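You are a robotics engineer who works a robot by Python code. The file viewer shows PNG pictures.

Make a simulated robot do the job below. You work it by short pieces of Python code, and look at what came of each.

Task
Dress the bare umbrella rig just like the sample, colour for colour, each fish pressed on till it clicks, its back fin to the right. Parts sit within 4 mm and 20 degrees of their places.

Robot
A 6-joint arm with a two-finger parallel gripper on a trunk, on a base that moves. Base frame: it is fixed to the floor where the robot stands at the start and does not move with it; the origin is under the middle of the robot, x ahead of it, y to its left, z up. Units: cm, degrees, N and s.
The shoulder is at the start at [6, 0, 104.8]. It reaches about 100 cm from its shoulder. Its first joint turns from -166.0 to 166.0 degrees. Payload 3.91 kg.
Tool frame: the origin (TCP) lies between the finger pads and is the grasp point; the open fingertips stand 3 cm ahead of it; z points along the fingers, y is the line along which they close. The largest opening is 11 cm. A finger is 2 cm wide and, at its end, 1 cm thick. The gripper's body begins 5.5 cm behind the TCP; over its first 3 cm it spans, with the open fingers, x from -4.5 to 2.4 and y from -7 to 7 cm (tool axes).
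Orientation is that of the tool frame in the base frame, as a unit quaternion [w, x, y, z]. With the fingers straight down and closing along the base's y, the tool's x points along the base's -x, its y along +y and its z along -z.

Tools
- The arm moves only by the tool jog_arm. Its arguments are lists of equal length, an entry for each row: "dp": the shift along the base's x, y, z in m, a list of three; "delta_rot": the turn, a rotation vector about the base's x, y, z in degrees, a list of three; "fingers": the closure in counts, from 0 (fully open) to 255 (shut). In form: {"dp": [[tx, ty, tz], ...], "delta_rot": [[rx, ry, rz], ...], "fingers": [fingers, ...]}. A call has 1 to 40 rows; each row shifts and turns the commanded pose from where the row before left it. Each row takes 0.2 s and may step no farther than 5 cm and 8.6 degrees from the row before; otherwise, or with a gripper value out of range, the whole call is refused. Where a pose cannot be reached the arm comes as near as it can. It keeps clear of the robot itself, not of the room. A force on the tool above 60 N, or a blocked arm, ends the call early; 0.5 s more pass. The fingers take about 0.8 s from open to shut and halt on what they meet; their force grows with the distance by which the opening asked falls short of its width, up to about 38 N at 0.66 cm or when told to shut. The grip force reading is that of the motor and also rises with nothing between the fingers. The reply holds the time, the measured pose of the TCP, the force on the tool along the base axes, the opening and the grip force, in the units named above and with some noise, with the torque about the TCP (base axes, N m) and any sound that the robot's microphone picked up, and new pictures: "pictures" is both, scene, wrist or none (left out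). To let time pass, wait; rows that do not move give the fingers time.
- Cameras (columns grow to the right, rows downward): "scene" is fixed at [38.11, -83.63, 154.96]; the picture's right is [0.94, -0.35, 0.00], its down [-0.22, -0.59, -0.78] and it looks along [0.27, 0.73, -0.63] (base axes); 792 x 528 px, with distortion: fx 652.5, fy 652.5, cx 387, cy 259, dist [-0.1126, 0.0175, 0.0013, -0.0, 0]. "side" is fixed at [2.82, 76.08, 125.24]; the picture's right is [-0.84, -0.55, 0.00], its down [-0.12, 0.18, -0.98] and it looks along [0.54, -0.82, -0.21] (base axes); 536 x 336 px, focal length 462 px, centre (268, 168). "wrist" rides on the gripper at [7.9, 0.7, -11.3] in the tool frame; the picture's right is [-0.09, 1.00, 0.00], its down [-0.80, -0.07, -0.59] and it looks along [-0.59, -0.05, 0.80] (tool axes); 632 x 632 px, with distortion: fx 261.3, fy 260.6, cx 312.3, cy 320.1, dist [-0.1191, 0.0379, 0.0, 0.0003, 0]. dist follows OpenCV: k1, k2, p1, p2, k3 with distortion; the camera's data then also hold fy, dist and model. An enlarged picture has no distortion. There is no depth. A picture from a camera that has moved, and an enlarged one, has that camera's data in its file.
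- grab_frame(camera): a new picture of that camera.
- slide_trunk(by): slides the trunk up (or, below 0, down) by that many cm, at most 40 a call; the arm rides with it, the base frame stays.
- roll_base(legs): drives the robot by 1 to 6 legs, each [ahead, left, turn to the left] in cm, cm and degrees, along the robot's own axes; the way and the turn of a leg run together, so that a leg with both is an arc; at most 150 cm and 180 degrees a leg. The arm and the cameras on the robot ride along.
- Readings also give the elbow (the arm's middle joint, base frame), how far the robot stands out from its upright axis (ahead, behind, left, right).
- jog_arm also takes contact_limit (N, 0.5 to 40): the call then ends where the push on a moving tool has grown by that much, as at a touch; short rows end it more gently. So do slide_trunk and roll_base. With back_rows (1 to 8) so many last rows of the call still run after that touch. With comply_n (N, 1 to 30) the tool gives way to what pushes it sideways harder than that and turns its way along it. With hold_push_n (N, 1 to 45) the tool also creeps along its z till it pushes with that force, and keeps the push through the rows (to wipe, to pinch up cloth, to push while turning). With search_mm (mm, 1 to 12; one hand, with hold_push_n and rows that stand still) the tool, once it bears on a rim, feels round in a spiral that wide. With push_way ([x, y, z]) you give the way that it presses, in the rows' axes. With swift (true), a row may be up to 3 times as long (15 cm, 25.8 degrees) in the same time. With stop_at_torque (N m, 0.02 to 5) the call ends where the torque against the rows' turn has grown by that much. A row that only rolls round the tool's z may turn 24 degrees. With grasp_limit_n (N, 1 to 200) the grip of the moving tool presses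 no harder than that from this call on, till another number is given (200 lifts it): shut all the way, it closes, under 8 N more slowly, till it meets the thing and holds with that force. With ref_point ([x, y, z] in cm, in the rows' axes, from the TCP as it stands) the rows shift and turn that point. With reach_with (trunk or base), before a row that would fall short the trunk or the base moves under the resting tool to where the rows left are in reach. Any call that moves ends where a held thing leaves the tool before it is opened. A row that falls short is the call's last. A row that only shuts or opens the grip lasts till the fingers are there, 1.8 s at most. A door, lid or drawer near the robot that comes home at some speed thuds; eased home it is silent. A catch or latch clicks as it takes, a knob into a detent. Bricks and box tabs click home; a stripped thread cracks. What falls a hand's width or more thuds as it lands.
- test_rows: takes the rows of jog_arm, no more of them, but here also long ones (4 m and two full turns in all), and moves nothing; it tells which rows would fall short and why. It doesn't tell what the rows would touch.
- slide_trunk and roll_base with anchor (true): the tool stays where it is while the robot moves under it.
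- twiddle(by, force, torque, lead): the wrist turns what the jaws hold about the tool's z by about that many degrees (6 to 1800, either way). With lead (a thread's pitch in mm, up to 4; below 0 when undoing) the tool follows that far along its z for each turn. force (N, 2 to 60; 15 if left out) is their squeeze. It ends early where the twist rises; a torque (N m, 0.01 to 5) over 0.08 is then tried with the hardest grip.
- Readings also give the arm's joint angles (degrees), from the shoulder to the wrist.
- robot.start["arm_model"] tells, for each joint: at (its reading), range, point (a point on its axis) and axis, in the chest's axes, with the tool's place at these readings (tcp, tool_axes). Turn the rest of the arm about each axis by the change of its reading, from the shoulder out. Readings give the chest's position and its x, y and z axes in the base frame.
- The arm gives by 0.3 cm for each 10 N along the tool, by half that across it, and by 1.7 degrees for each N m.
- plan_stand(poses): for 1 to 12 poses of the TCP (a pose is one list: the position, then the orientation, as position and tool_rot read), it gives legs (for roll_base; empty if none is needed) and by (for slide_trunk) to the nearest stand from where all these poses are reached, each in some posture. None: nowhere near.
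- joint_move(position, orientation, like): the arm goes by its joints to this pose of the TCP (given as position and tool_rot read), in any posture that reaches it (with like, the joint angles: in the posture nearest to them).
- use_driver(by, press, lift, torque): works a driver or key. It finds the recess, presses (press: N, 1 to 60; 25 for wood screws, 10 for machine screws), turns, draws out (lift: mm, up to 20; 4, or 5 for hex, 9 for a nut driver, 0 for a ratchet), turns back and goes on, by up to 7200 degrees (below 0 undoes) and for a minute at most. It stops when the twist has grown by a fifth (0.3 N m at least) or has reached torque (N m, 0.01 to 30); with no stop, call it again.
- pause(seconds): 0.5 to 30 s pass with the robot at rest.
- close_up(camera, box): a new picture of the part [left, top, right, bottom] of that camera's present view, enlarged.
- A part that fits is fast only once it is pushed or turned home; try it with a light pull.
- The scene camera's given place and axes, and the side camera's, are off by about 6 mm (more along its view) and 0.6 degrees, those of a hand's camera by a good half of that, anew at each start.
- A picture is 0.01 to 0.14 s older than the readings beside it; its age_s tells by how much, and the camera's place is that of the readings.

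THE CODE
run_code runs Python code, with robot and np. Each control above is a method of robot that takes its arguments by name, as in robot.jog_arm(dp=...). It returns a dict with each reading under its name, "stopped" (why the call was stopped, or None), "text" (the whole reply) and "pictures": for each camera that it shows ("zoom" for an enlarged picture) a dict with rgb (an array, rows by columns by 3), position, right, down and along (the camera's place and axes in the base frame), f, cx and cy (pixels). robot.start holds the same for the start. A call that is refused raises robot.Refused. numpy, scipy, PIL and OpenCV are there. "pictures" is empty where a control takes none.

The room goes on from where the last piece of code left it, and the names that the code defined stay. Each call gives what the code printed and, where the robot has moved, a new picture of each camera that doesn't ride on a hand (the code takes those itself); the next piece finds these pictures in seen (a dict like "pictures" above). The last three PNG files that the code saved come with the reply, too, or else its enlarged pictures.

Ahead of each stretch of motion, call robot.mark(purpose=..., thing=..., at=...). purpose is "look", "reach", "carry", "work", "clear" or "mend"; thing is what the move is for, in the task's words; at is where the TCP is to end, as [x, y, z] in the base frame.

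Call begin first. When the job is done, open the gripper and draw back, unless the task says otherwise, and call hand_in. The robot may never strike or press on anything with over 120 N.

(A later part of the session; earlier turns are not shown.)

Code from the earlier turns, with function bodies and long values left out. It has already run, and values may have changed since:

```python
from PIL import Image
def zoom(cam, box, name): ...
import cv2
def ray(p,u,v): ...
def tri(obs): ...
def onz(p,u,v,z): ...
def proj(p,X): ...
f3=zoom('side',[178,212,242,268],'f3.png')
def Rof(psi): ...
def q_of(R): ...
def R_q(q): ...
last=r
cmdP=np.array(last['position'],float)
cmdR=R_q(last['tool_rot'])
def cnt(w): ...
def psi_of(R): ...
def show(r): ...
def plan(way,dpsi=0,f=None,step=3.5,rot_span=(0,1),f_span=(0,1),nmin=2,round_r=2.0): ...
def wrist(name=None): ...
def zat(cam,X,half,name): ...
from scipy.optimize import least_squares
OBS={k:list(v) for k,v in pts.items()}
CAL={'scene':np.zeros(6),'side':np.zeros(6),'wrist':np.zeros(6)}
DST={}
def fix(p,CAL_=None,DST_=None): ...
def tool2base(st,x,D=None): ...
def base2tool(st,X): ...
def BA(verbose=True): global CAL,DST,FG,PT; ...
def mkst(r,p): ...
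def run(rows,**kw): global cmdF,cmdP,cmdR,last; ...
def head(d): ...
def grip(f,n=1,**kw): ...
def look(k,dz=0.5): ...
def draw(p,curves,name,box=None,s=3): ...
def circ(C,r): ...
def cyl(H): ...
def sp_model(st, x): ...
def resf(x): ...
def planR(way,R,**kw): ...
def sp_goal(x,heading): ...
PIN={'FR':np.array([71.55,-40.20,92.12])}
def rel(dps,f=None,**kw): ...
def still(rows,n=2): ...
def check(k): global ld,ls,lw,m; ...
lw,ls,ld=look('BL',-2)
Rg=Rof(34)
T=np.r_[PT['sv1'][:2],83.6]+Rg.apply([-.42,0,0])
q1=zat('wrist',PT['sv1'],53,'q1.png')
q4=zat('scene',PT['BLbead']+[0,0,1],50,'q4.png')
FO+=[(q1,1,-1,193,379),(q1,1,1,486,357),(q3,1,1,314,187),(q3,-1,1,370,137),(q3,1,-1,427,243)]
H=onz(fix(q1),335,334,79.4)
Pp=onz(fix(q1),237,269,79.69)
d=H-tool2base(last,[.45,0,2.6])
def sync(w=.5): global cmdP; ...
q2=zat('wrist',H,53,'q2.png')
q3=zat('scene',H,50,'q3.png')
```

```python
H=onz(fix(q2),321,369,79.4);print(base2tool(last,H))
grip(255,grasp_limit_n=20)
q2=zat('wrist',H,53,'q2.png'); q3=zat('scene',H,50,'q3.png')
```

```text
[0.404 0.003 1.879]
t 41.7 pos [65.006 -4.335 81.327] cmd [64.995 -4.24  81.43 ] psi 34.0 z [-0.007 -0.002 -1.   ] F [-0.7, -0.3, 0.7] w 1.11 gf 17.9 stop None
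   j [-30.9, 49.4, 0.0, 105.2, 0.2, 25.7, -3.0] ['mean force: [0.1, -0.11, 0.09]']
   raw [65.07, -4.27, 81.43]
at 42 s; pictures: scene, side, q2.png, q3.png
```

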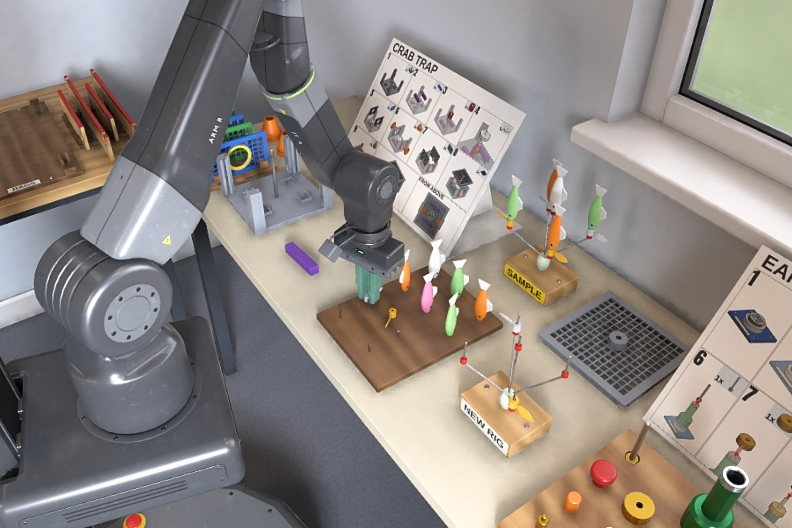

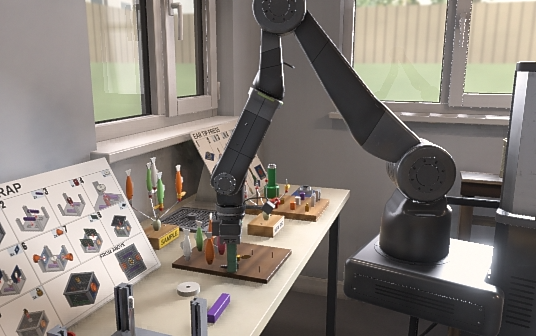

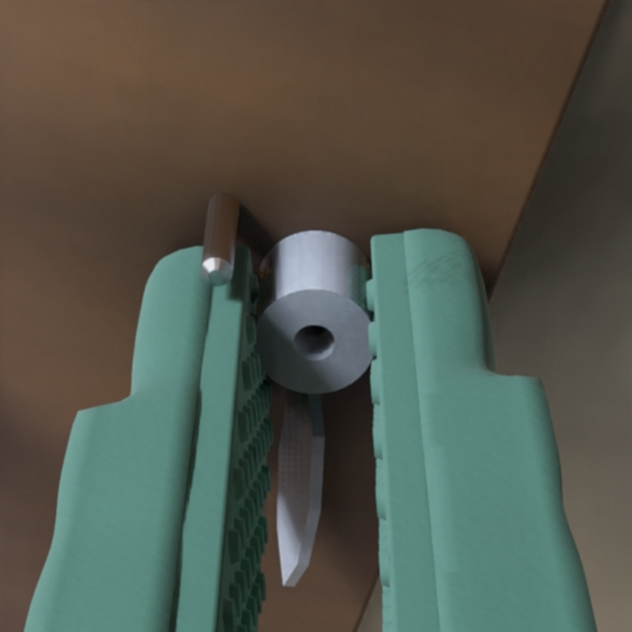

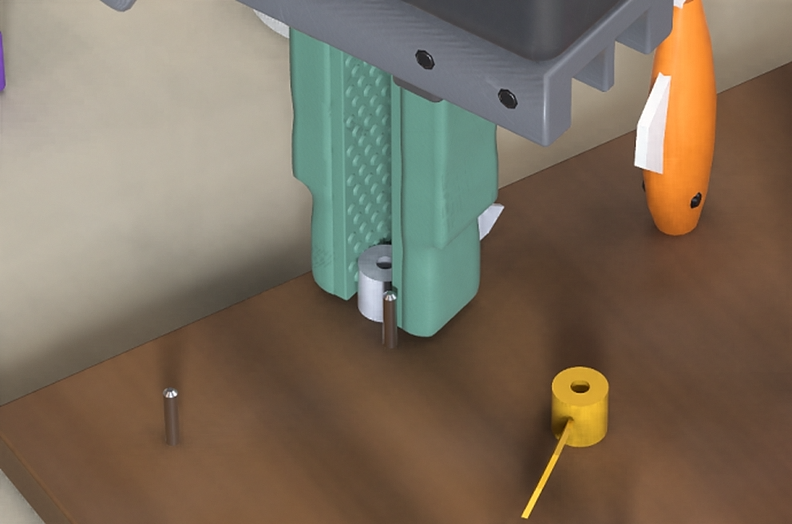

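```python
H=onz(fix(q2),314.5,343,79.4);ht=base2tool(last,H);bh=head(onz(fix(q2),289,585,78.9)-H);print(ht,bh)
xs=np.array([ht[0],ht[1],ht[2]+.6,0,0,-15.])
Rg,bt=sp_goal(xs,-76.3);T=PIN['BR']+[0,0,.6]-Rg.apply(bt)
sync()
robot.mark(purpose='carry',thing='silver spinner blade',at=[float(T[0]),float(T[1]),92.2])
run(still(planR([[cmdP[0]+.2,cmdP[1]+.15,94],[74,-23,100],[T[0],T[1],100],T],Rg,step=3.5,rot_span=(.2,.88),round_r=3),2))
check('BR')
```

```text
[ 0.398 -0.002  1.929] 24.04651120473075
t 46.8 pos [ 81.006 -38.244  95.942] cmd [ 81.056 -38.272  95.849] psi -61.3 z [ 0.002  0.002 -1.   ] F [-0.2, -0.2, -0.6] w 1.1 gf 17.9 stop None
   j [12.8, 45.8, 0.0, 73.2, 0.2, 60.8, 48.7] ['mean force: [-0.01, -0.08, -0.12]']
   raw [80.97, -38.28, 95.88]
[ 80.817 -37.892  94.013] [ 80.82  -37.89   92.813] [ 80.863 -37.924  92.12 ]
at 47 s; pictures: scene, side, ld.png, lw.png, ls.png
```

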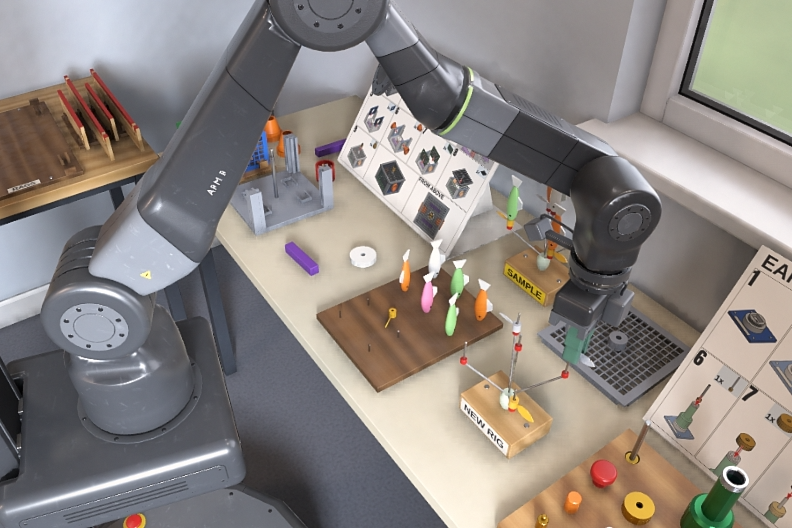

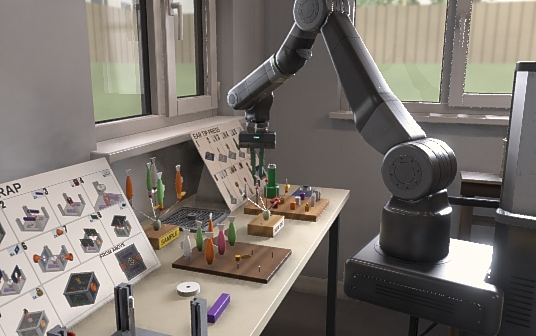

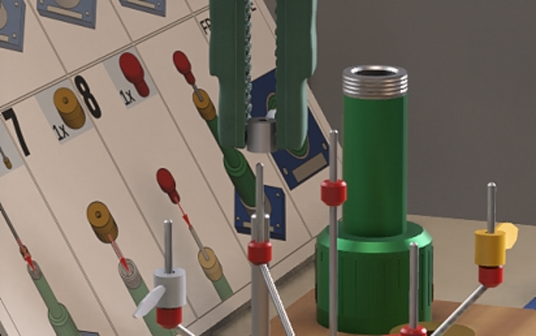

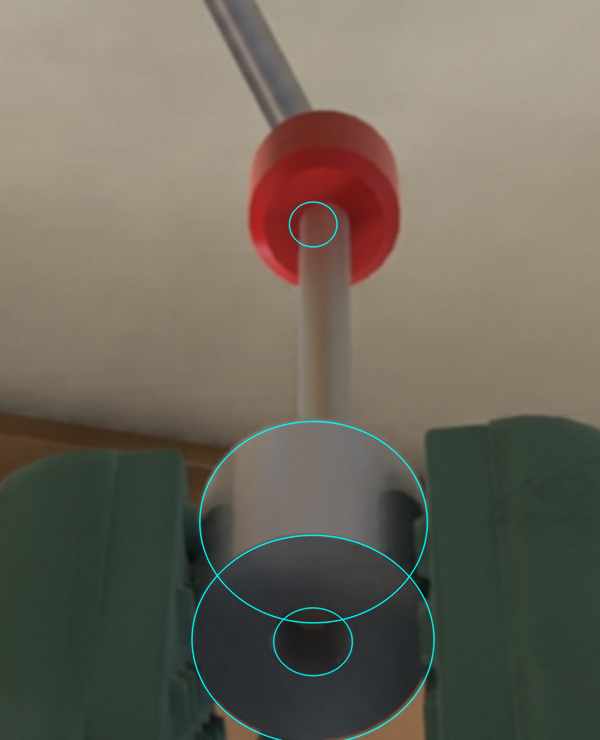

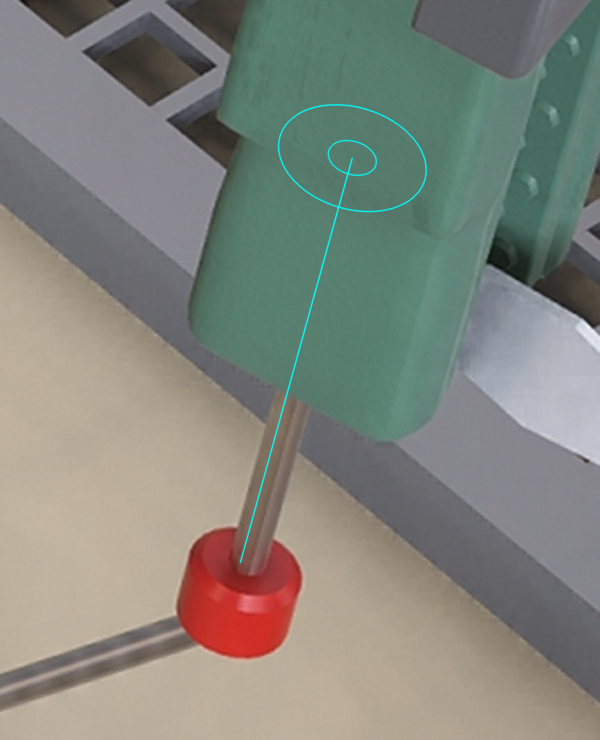

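```python
Image.fromarray(ls['rgb']).save('pre.png')
dps=[cmdR.apply([-.015,.075-.035,0])+[0,0,-.2]]+[[0,0,-.22]]*3+[[0,0,-.41]]*7
rows=dict(dp=(np.array(dps)/100).tolist(),delta_rot=[[0,0,-4.5]]+[[0,0,0]]*10,fingers=[255]*11)
run(rows,contact_limit=9)
lw,ls,ld=look('BR',-2)
```

```text
t 49.4 pos [ 81.119 -38.216  92.205] cmd [ 81.099 -38.266  92.119] psi -65.9 z [-0.001  0.006 -1.   ] F [0.3, 0.9, 0.4] w 1.07 gf 19.3 stop None
   j [12.8, 49.0, 0.0, 74.2, 0.3, 56.8, 53.2] []
   raw [81.11, -38.4, 92.2]
at 49 s; pictures: scene, side, lw.png, ls.png, ld.png
```

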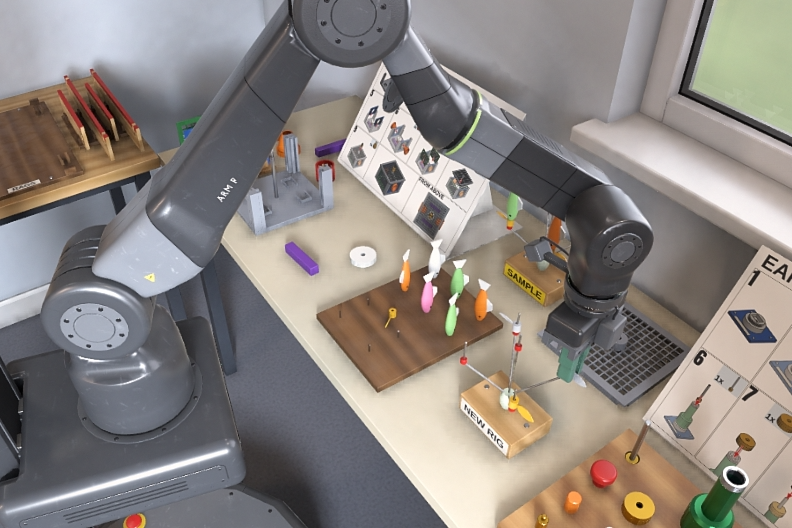

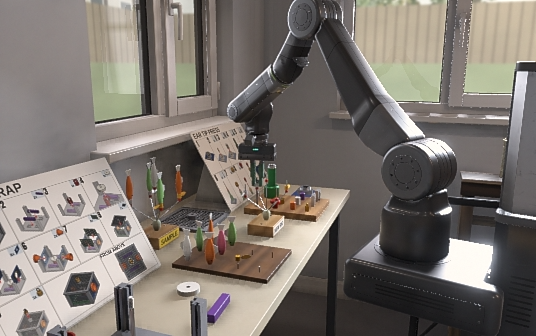

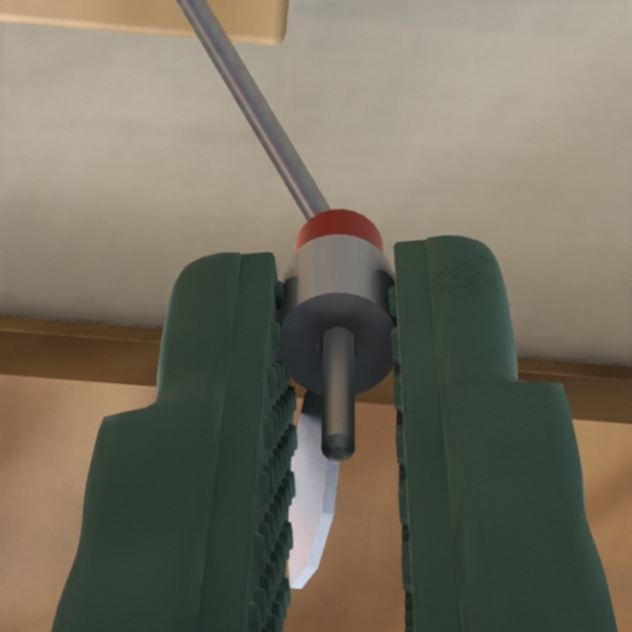

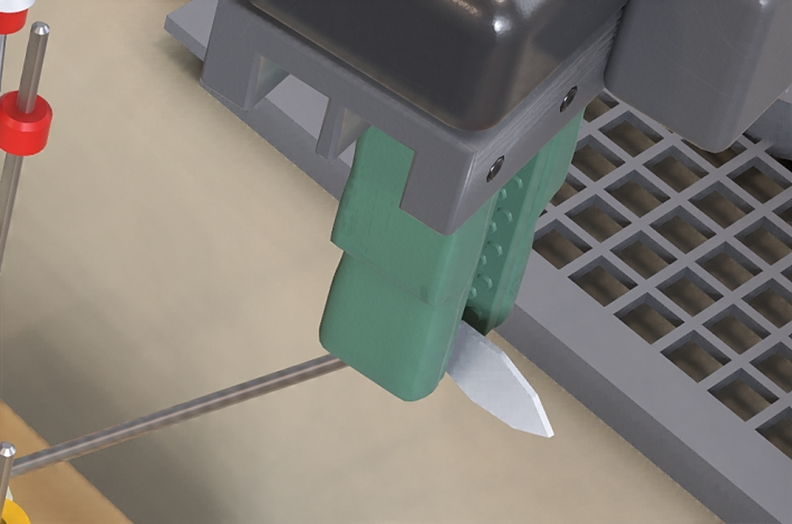

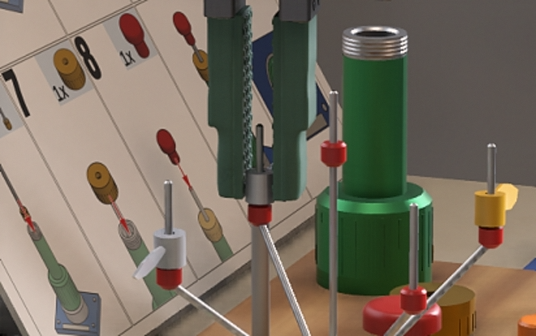

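```python
OBS['BRtip'].append((lw,338.5,454)); print('tip',onz(fix(lw),338.5,454,92.12))
robot.mark(purpose='clear',thing='silver spinner blade',at=[81.1,-38.3,99])
grip(cnt(2.5))
sync();Rg=Rof(27.7);T=np.r_[PT['g2'][:2],83.4]+Rg.apply([-.15,0,0])
robot.mark(purpose='reach',thing='gold spinner blade',at=[float(T[0]),float(T[1]),81.4])
run(still(planR([[cmdP[0],cmdP[1],100.5],[75,-26,99.5],[T[0],T[1],93.5],T],Rg,step=3.5,rot_span=(.12,.8),round_r=3),2))
q1=zat('wrist',PT['g2'],53,'q1.png'); q3=zat('scene',PT['g2'],50,'q3.png'); q4=zat('scene',PT['BRbead']+[0,0,1],50,'q4.png')
print(proj(fix(q1),PT['g2']))
```

```text
tip [ 80.949 -37.828  92.12 ]
t 50.3 pos [ 81.118 -38.251  92.22 ] cmd [ 81.099 -38.266  92.119] psi -65.9 z [-0.001  0.006 -1.   ] F [0.2, 1.2, 0.0] w 2.48 gf 0.0 stop None
   j [12.8, 49.1, 0.0, 74.1, 0.3, 56.9, 53.2] ['mean force: [-0.16, 0.47, -0.48]']
   raw [81.11, -38.43, 92.22]
t 55.4 pos [67.471 -9.385 83.363] cmd [67.466 -9.594 83.4  ] psi 27.6 z [-0.006 -0.001 -1.   ] F [-0.2, -0.1, -0.5] w 2.48 gf 0.0 stop None
   j [-22.9, 46.9, 0.0, 104.0, 0.3, 29.4, -4.7] ['mean force: [-0.05, -0.01, 0.02]']
   raw [67.51, -9.43, 83.42]
[323.406 352.523]
at 55 s; pictures: scene, side, q1.png, q3.png, q4.png
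```

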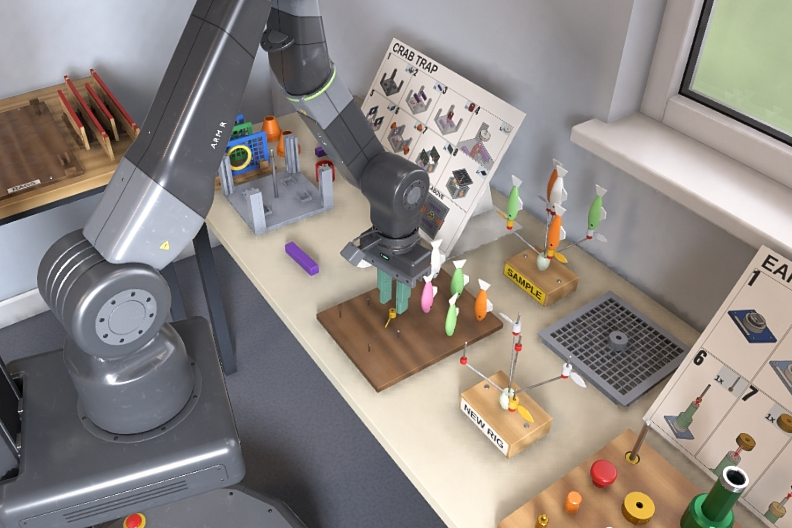

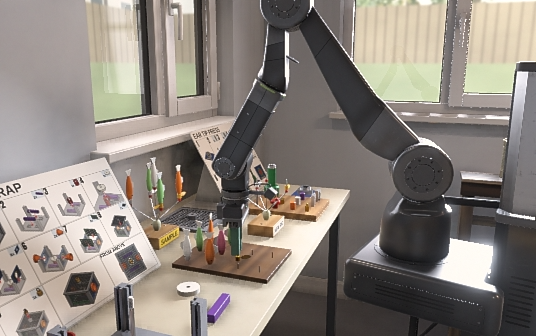

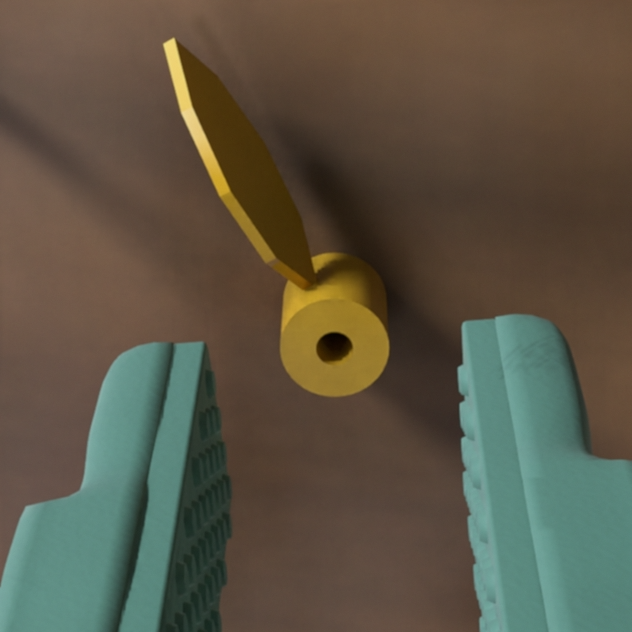

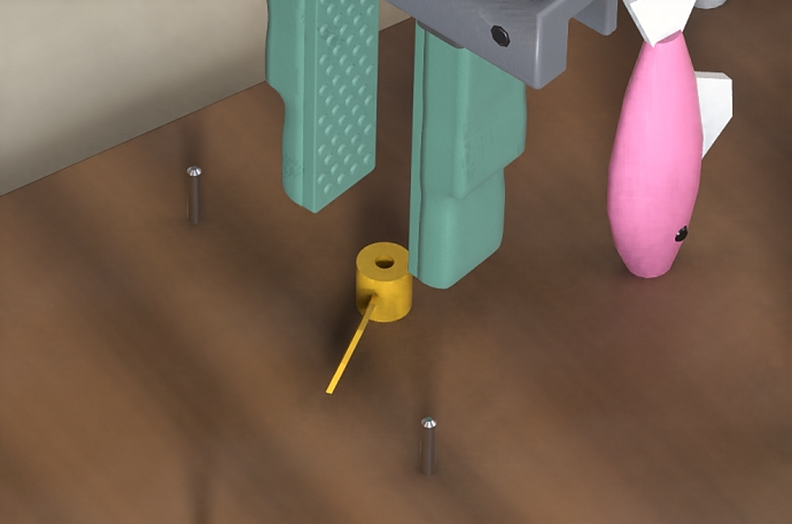

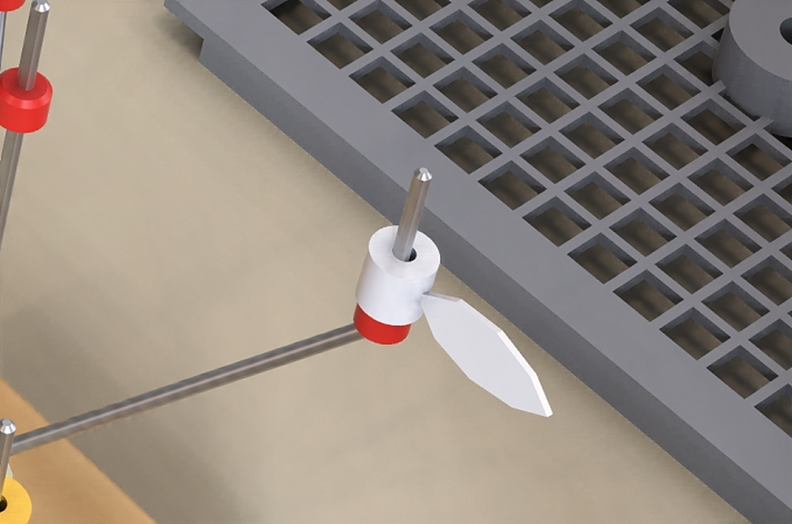

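```python
print('BR blade',head(onz(fix(q4),549,415,89.55)-PT['BRtip']))
OBS['g2']+=[(q1,335,348)]
FO+=[(q1,1,-1,205,343),(q1,1,1,462,322),(q3,1,1,314,213),(q3,-1,1,375,167),(q3,1,-1,409,274)]
H=onz(fix(q1),335,348,79.4);print(H,base2tool(last,H))
d=H-tool2base(last,[.22,0,2.6]);d[2]=81.42-83.39;print(d)
sync(1)
run(still(plan([cmdP+[d[0],d[1],-.7],cmdP+d],step=.8,nmin=4),1))
grip(255,grasp_limit_n=20)
q2=zat('wrist',H+[0,0,-.8],53,'q2.png'); q3=zat('scene',H,50,'q3.png')
```

```text
BR blade -78.26080601727523
[67.234 -9.566 79.4  ] [ 0.27  -0.057  3.964]
[-0.026 -0.076 -1.97 ]
t 56.8 pos [67.552 -9.602 81.342] cmd [67.464 -9.483 81.421] psi 27.6 z [-0.008 -0.    -1.   ] F [-0.8, -0.7, 0.0] w 2.48 gf 0.1 stop None
   j [-22.7, 49.7, 0.0, 103.8, 0.3, 26.7, -4.9] []
   raw [67.7, -9.57, 81.39]
t 57.9 pos [67.374 -9.559 81.39 ] cmd [67.464 -9.483 81.421] psi 27.6 z [-0.003 -0.006 -1.   ] F [0.6, 1.2, -1.0] w 1.03 gf 19.0 stop None
   j [-22.9, 49.6, 0.0, 104.2, -0.5, 26.2, -4.0] ['mean force: [-0.22, -0.26, -0.11]']
   raw [67.42, -9.57, 81.36]
at 58 s; pictures: scene, side, q2.png, q3.png
```

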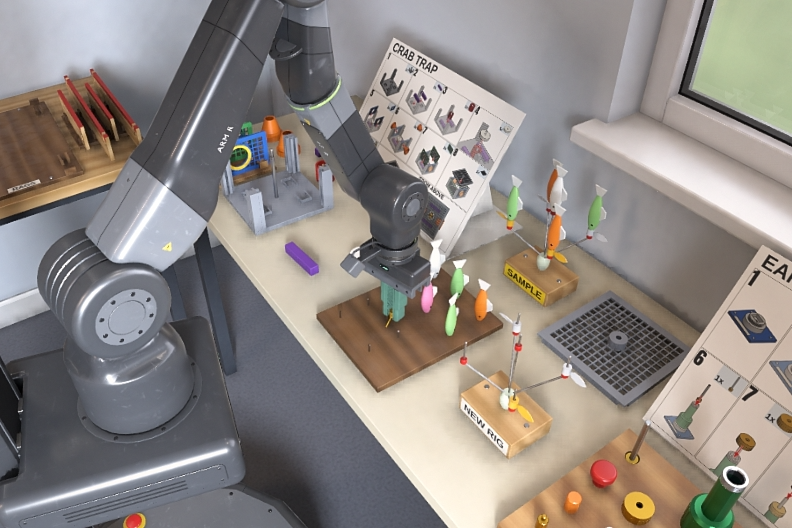

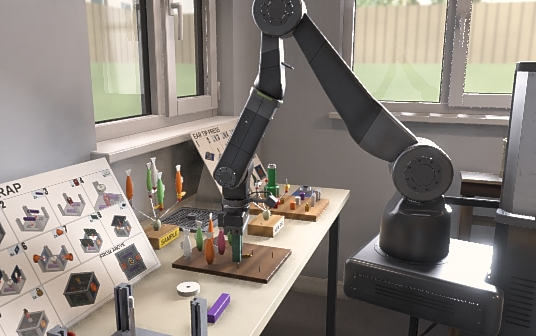

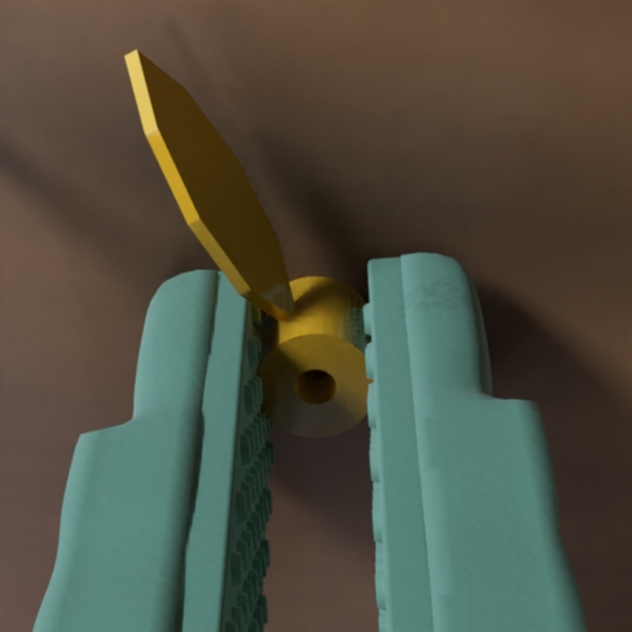

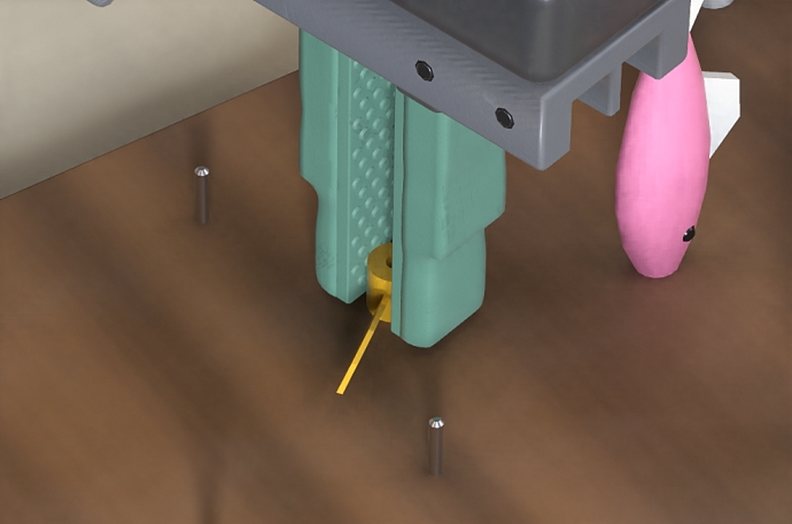

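```python
H=onz(fix(q2),317,386,79.4);ht=base2tool(last,H);bh=head(onz(fix(q2),130,53,78.9)-H);print(ht,bh)
xs=np.array([ht[0],ht[1],ht[2]+.6,0,0,(bh-psi_of(R_q(last['tool_rot'])))%360])
Rg,bt=sp_goal(xs,103.7);T=PIN['FL']+[0,0,.6]-Rg.apply(bt);print(psi_of(Rg))
sync()
robot.mark(purpose='carry',thing='gold spinner blade',at=[float(T[0]),float(T[1]),92.2])
run(still(planR([[cmdP[0],cmdP[1],94],[68.5,-23,99],[T[0],T[1],99],T],Rg,step=3.5,rot_span=(.12,.9),round_r=3),2))
check('FL')
```

```text
[0.138 0.002 1.991] -129.6487067139757
-99.06004733033411
t 63.2 pos [ 69.268 -31.406  95.778] cmd [ 69.251 -31.023  95.911] psi -99.2 z [ 0.003  0.002 -1.   ] F [-0.8, 0.1, -0.8] w 1.03 gf 19.1 stop None
   j [7.1, 32.7, 0.0, 97.9, 0.1, 49.1, 92.2] ['mean force: [0.05, -0.12, 0.27]']
   raw [69.32, -31.38, 95.83]
[ 69.298 -31.266  93.787] [ 69.303 -31.264  92.587] [ 69.275 -30.886  92.12 ]
at 63 s; pictures: scene, side, ld.png, lw.png, ls.png
```

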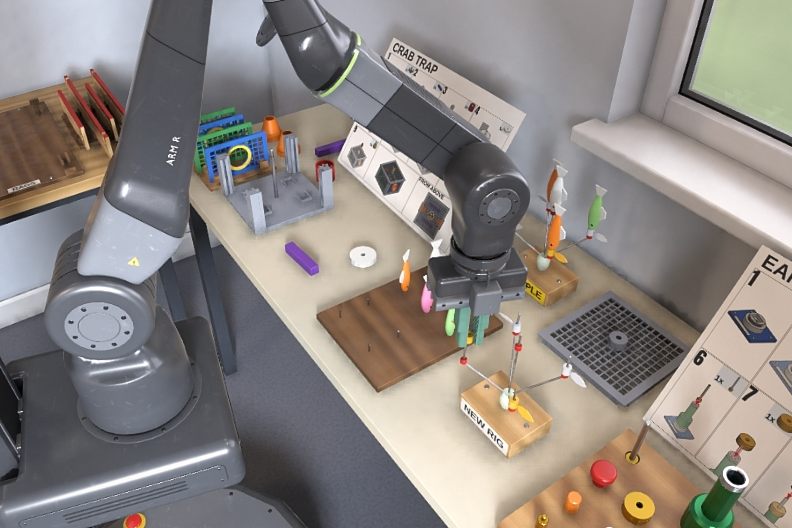

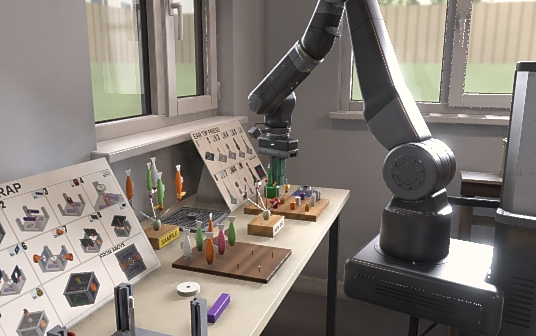

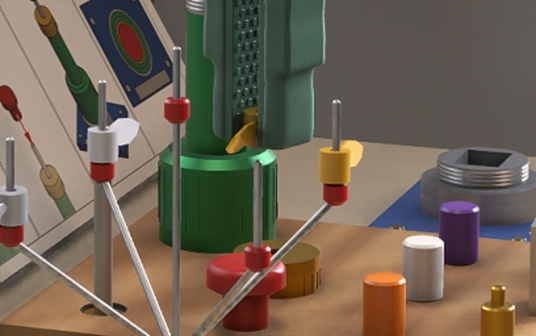

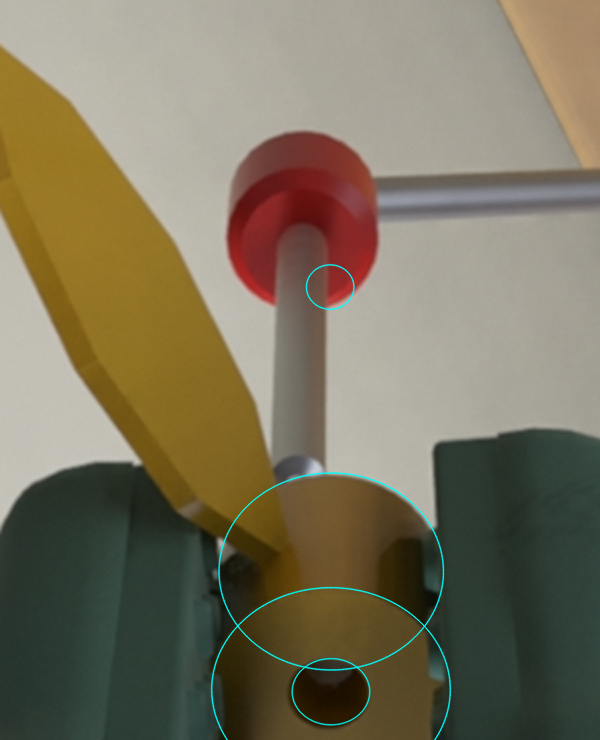

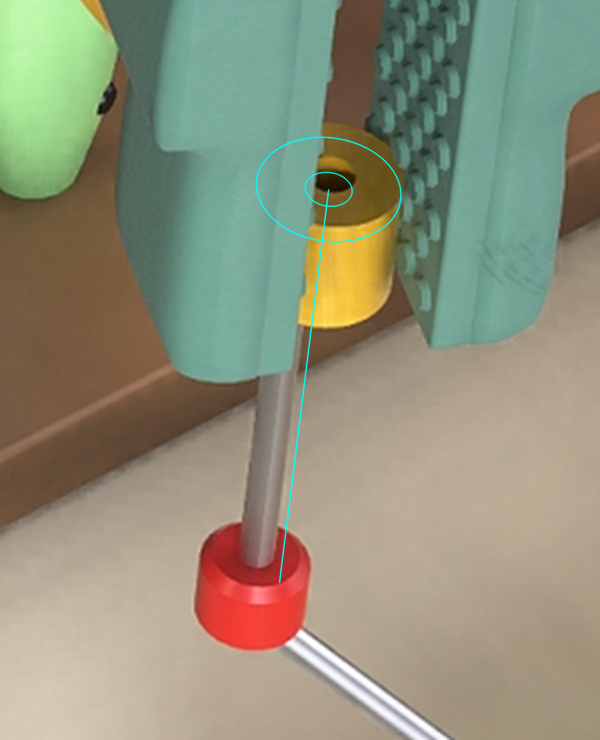

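```python
def pinerr(u,v,u0,v0,z=88.92,box=(170,130)):
    return onz(fix(lw),box[0]+u/2,box[1]+v/2,z)-onz(fix(lw),box[0]+u0/2,box[1]+v0/2,z)
d=pinerr(302,228,330,265);print(d)
sync(1)
rel([d*.6+[0,0,-.1],d*.4+[0,0,-.1],[0,0,0]])
check('FL')
```

```text
[-0.109  0.282  0.   ]
t 63.8 pos [ 69.13  -31.008  95.608] cmd [ 69.185 -31.112  95.604] psi -99.0 z [ 0.002  0.002 -1.   ] F [0.3, -0.6, -0.5] w 1.03 gf 19.2 stop None
   j [6.7, 32.7, 0.0, 98.5, 0.1, 48.5, 92.5] []
   raw [69.23, -30.99, 95.57]
[ 69.158 -30.867  93.618] [ 69.161 -30.864  92.418] [ 69.275 -30.886  92.12 ]
at 64 s; pictures: scene, side, ld.png, lw.png, ls.png
```

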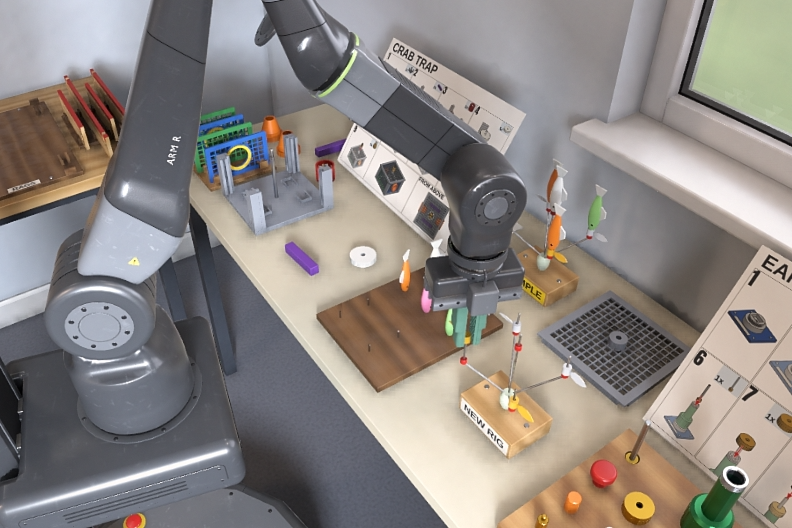

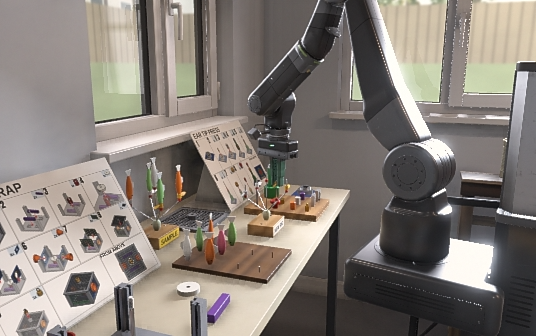

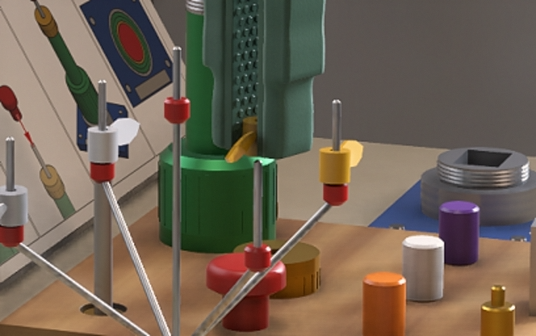

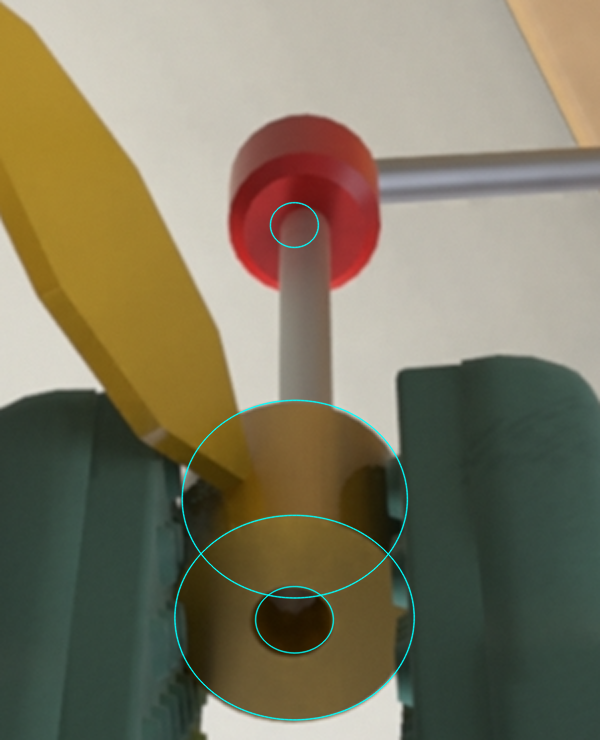

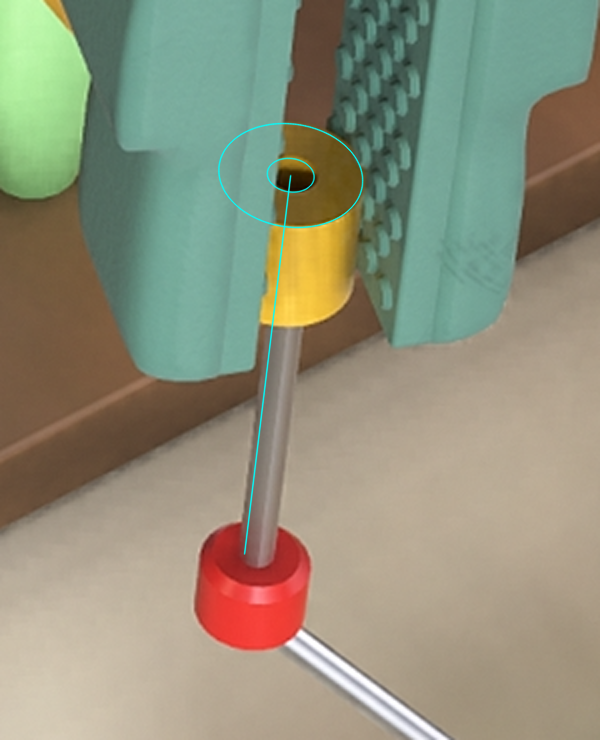

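```python
rel([cmdR.apply([-.04,.06,0])+[0,0,-.08]]+[[0,0,-.2]]*2+[[0,0,-.41]]*7,contact_limit=9)
lw,ls,ld=look('FL',-2)
```

```text
t 66.2 pos [ 69.128 -30.914  92.291] cmd [ 69.238 -31.161  92.254] psi -99.1 z [ 0.002  0.003 -1.   ] F [0.1, 0.4, 0.1] w 1.03 gf 19.2 stop None
   j [6.7, 36.5, 0.0, 99.7, 0.1, 43.5, 92.5] []
   raw [69.27, -30.98, 92.23]
at 66 s; pictures: scene, side, lw.png, ls.png, ld.png
```

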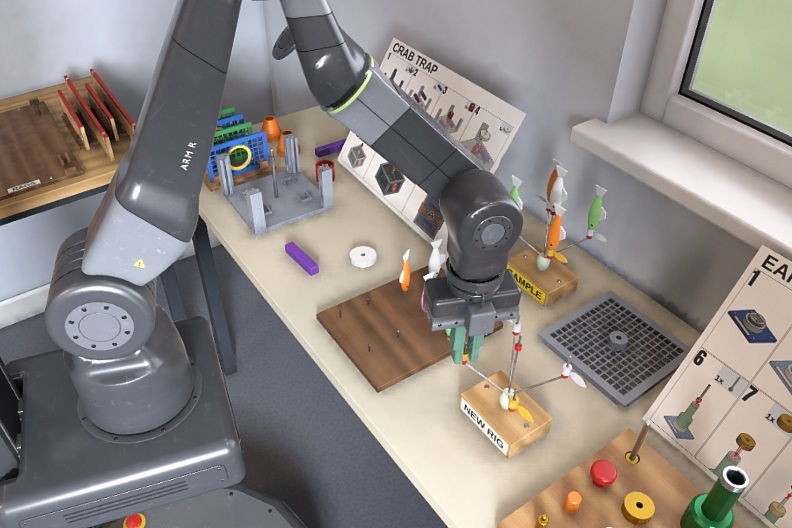

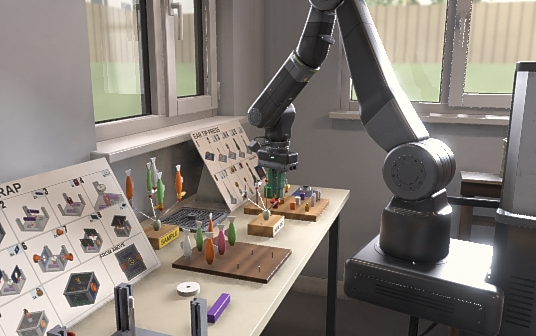

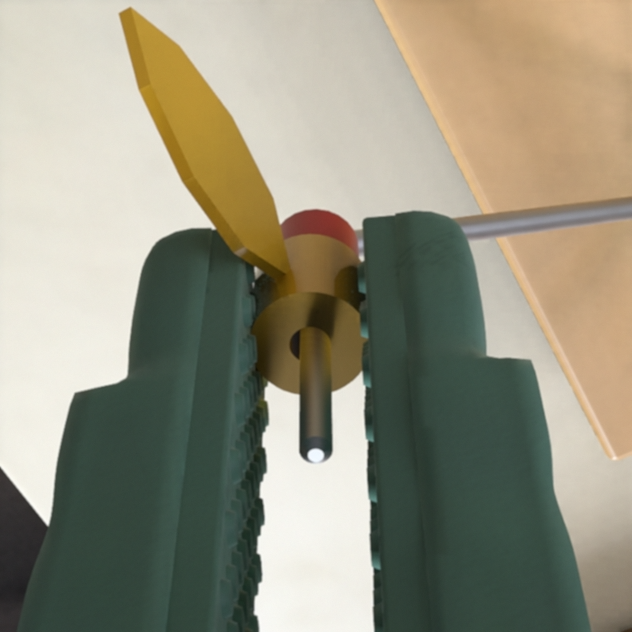

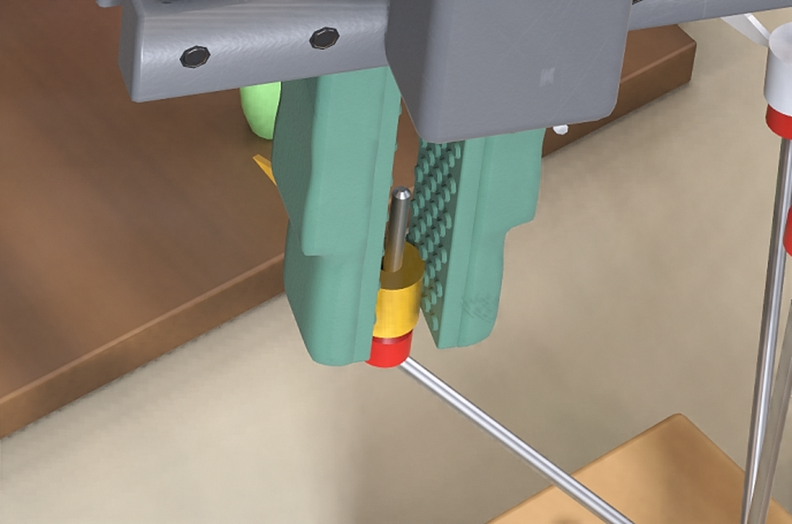

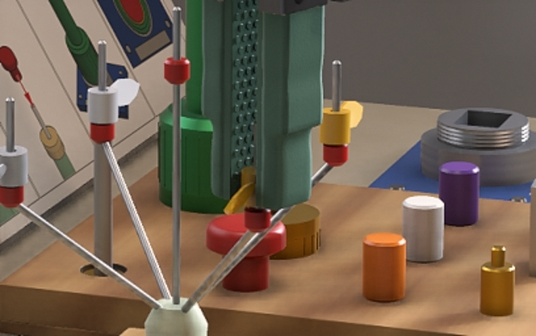

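```python
OBS['FLtip'].append((lw,316,455)); print('tip',onz(fix(lw),316,455,92.12))
import inspect
def BA(verbose=True):
    global CAL,DST,PT,FG
    names=list(OBS);sts=sorted({o[0]['st']['time'] for v in OBS.values() for o in v if o[0]['cam']=='wrist'}|{o[0]['st']['time'] for o in FO})
    x0=np.r_[CAL['scene'],CAL['side'],CAL['wrist'],np.zeros(6*len(sts)),FG,np.concatenate([tri([(fix(o[0]),o[1],o[2]) for o in OBS[k]])[0] for k in names])]
    def un(x):
        C={'scene':x[:6],'side':x[6:12],'wrist':x[12:18]};D={t:x[18+6*i:24+6*i] for i,t in enumerate(sts)};k=18+6*len(sts)
        return C,D,x[k:k+3],dict(zip(names,x[k+3:].reshape(-1,3)))
    def res(x,rep=False):
        C,D,G,X=un(x);r=[];cache={}
        def F(p):
            if id(p) not in cache: cache[id(p)]=fix(p,C,D)
            return cache[id(p)]
        for k in names:
            for p,u,v in OBS[k]:
                e=proj(F(p),X[k])-[u,v];r+=list(e/1.2)
                if rep and np.abs(e).max()>2.5: print('  res',k,p['cam'],e)
        for p,sx,sy,u,v in FO:
            e=proj(F(p),tool2base(p['st'],[sx*G[0],sy*(p['st']['gripper_width']/2+G[1]),G[2]],D))-[u,v];r+=list(e/1.8)
            if rep and np.abs(e).max()>2.5: print('  fres',p['cam'],sx,sy,e)
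        for k,(s,t) in {'scene':(.6,.5),'side':(.6,.5),'wrist':(.3,.3)}.items(): r+=list(C[k][:3]/s)+list(C[k][3:]/t)
        for d in D.values(): r+=list(d[:3]/.08)+list(d[3:]/.05)
        r+=list((G-[1,.05,3])/[.05,.05,.04])
        for k in ('FL','FR','BL','BR','C'): r+=list((X[k+'tip']-X[k+'bead'])[:2]/.03)
        for grp in (['FLtip','FRtip','BLtip','BRtip'],['FLbead','FRbead','BLbead','BRbead'],['sFL','sFR','sBL','sBR'],['g1','g2','sv1','sv2'],['p1','p2','p3'],['tO1','tW','tP','tG1','tG2']):
            z=np.array([X[k][2] for k in grp]);r+=list((z-z.mean())/.02)
        return np.array(r)
    s=least_squares(res,x0,loss='soft_l1',f_scale=2,max_nfev=10);CAL,DST,FG,PT=un(s.x);res(s.x,True)
    print('cost',s.cost,CAL,FG)
    if verbose:
        for t,d in DST.items(): print(t,d[:3])
        for k in names: print(k,PT[k])
BA()
Image.fromarray(cv2.resize(f3['rgb'][0:230,230:450],None,fx=4,fy=4,interpolation=cv2.INTER_CUBIC)).save('o1.png')
sA=zat('scene',PT['sBR']+[0,0,5],66,'o2.png'); sB=zat('side',PT['sFR']+[-2,2,5],45,'o3.png')
```

```text
tip [ 69.184 -30.837  92.12 ]
  res corner wrist [-1.227  3.609]
  fres wrist -1 -1 [ 0.054 -2.6  ]
  fres wrist -1 1 [-0.732  2.836]
  fres side -1 1 [ 0.44  -4.102]
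  fres scene 1 1 [ 3.367 -2.209]
  fres scene 1 -1 [ 2.991 -2.172]
  fres scene 1 -1 [ 0.727 -2.629]
cost 47.988751258172655 {'scene': array([-0.212, -0.5  ,  1.134, -0.399,  0.216, -0.387]), 'side': array([ 0.42 ,  0.029, -0.336,  0.025,  0.044, -0.235]), 'wrist': array([ 0.037, -0.319,  0.05 , -0.114, -0.344, -0.017])} [0.96  0.089 2.995]
0.0 [0.009 0.003 0.009]
2.1 [-0.034  0.017 -0.027]
5.7 [-0.026  0.012 -0.046]
19.4 [-0.02   0.016 -0.011]
24.2 [-0.037  0.149 -0.026]
32.4 [ 0.003 -0.014  0.01 ]
38.5 [ 0.086 -0.008  0.101]
49.4 [-0.07  -0.052  0.018]
55.4 [ 0.028 -0.082 -0.022]
66.2 [ 0.078 -0.031  0.009]
FLtip [ 69.266 -30.884  92.111]
FRtip [ 71.573 -40.214  92.104]
BLtip [ 78.566 -28.559  92.101]
BRtip [ 80.895 -37.906  92.102]
Ctip [ 75.1   -34.38   94.824]
FLbead [ 69.267 -30.889  88.513]
FRbead [ 71.57  -40.213  88.514]
BLbead [ 78.564 -28.557  88.511]
BRbead [ 80.887 -37.915  88.509]
Cbead [ 75.104 -34.385  92.451]
g1 [59.066 -6.957 79.363]
g2 [67.286 -9.638 79.352]
sv1 [64.667 -4.456 79.356]
sv2 [ 66.466 -18.861  79.35 ]
p1 [64.398 -5.785 79.64 ]
p2 [ 66.386 -14.579  79.66 ]
p3 [ 61.071 -15.795  79.65 ]
corner [55.542 -4.757 78.108]
sFL [89.881 -6.252 88.362]
sFR [ 92.211 -15.571  88.361]
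sBL [99.156 -3.864 88.363]
sBR [101.515 -13.273  88.359]
sC [95.654 -9.764 92.357]
tO1 [71.766 -4.225 86.262]
tW [77.906 -2.853 86.265]
tP [ 73.163 -10.464  86.262]
tG1 [79.288 -9.099 86.259]
tG2 [ 74.591 -16.708  86.25 ]
at 66 s; pictures: o1.png, o2.png, o3.png
```

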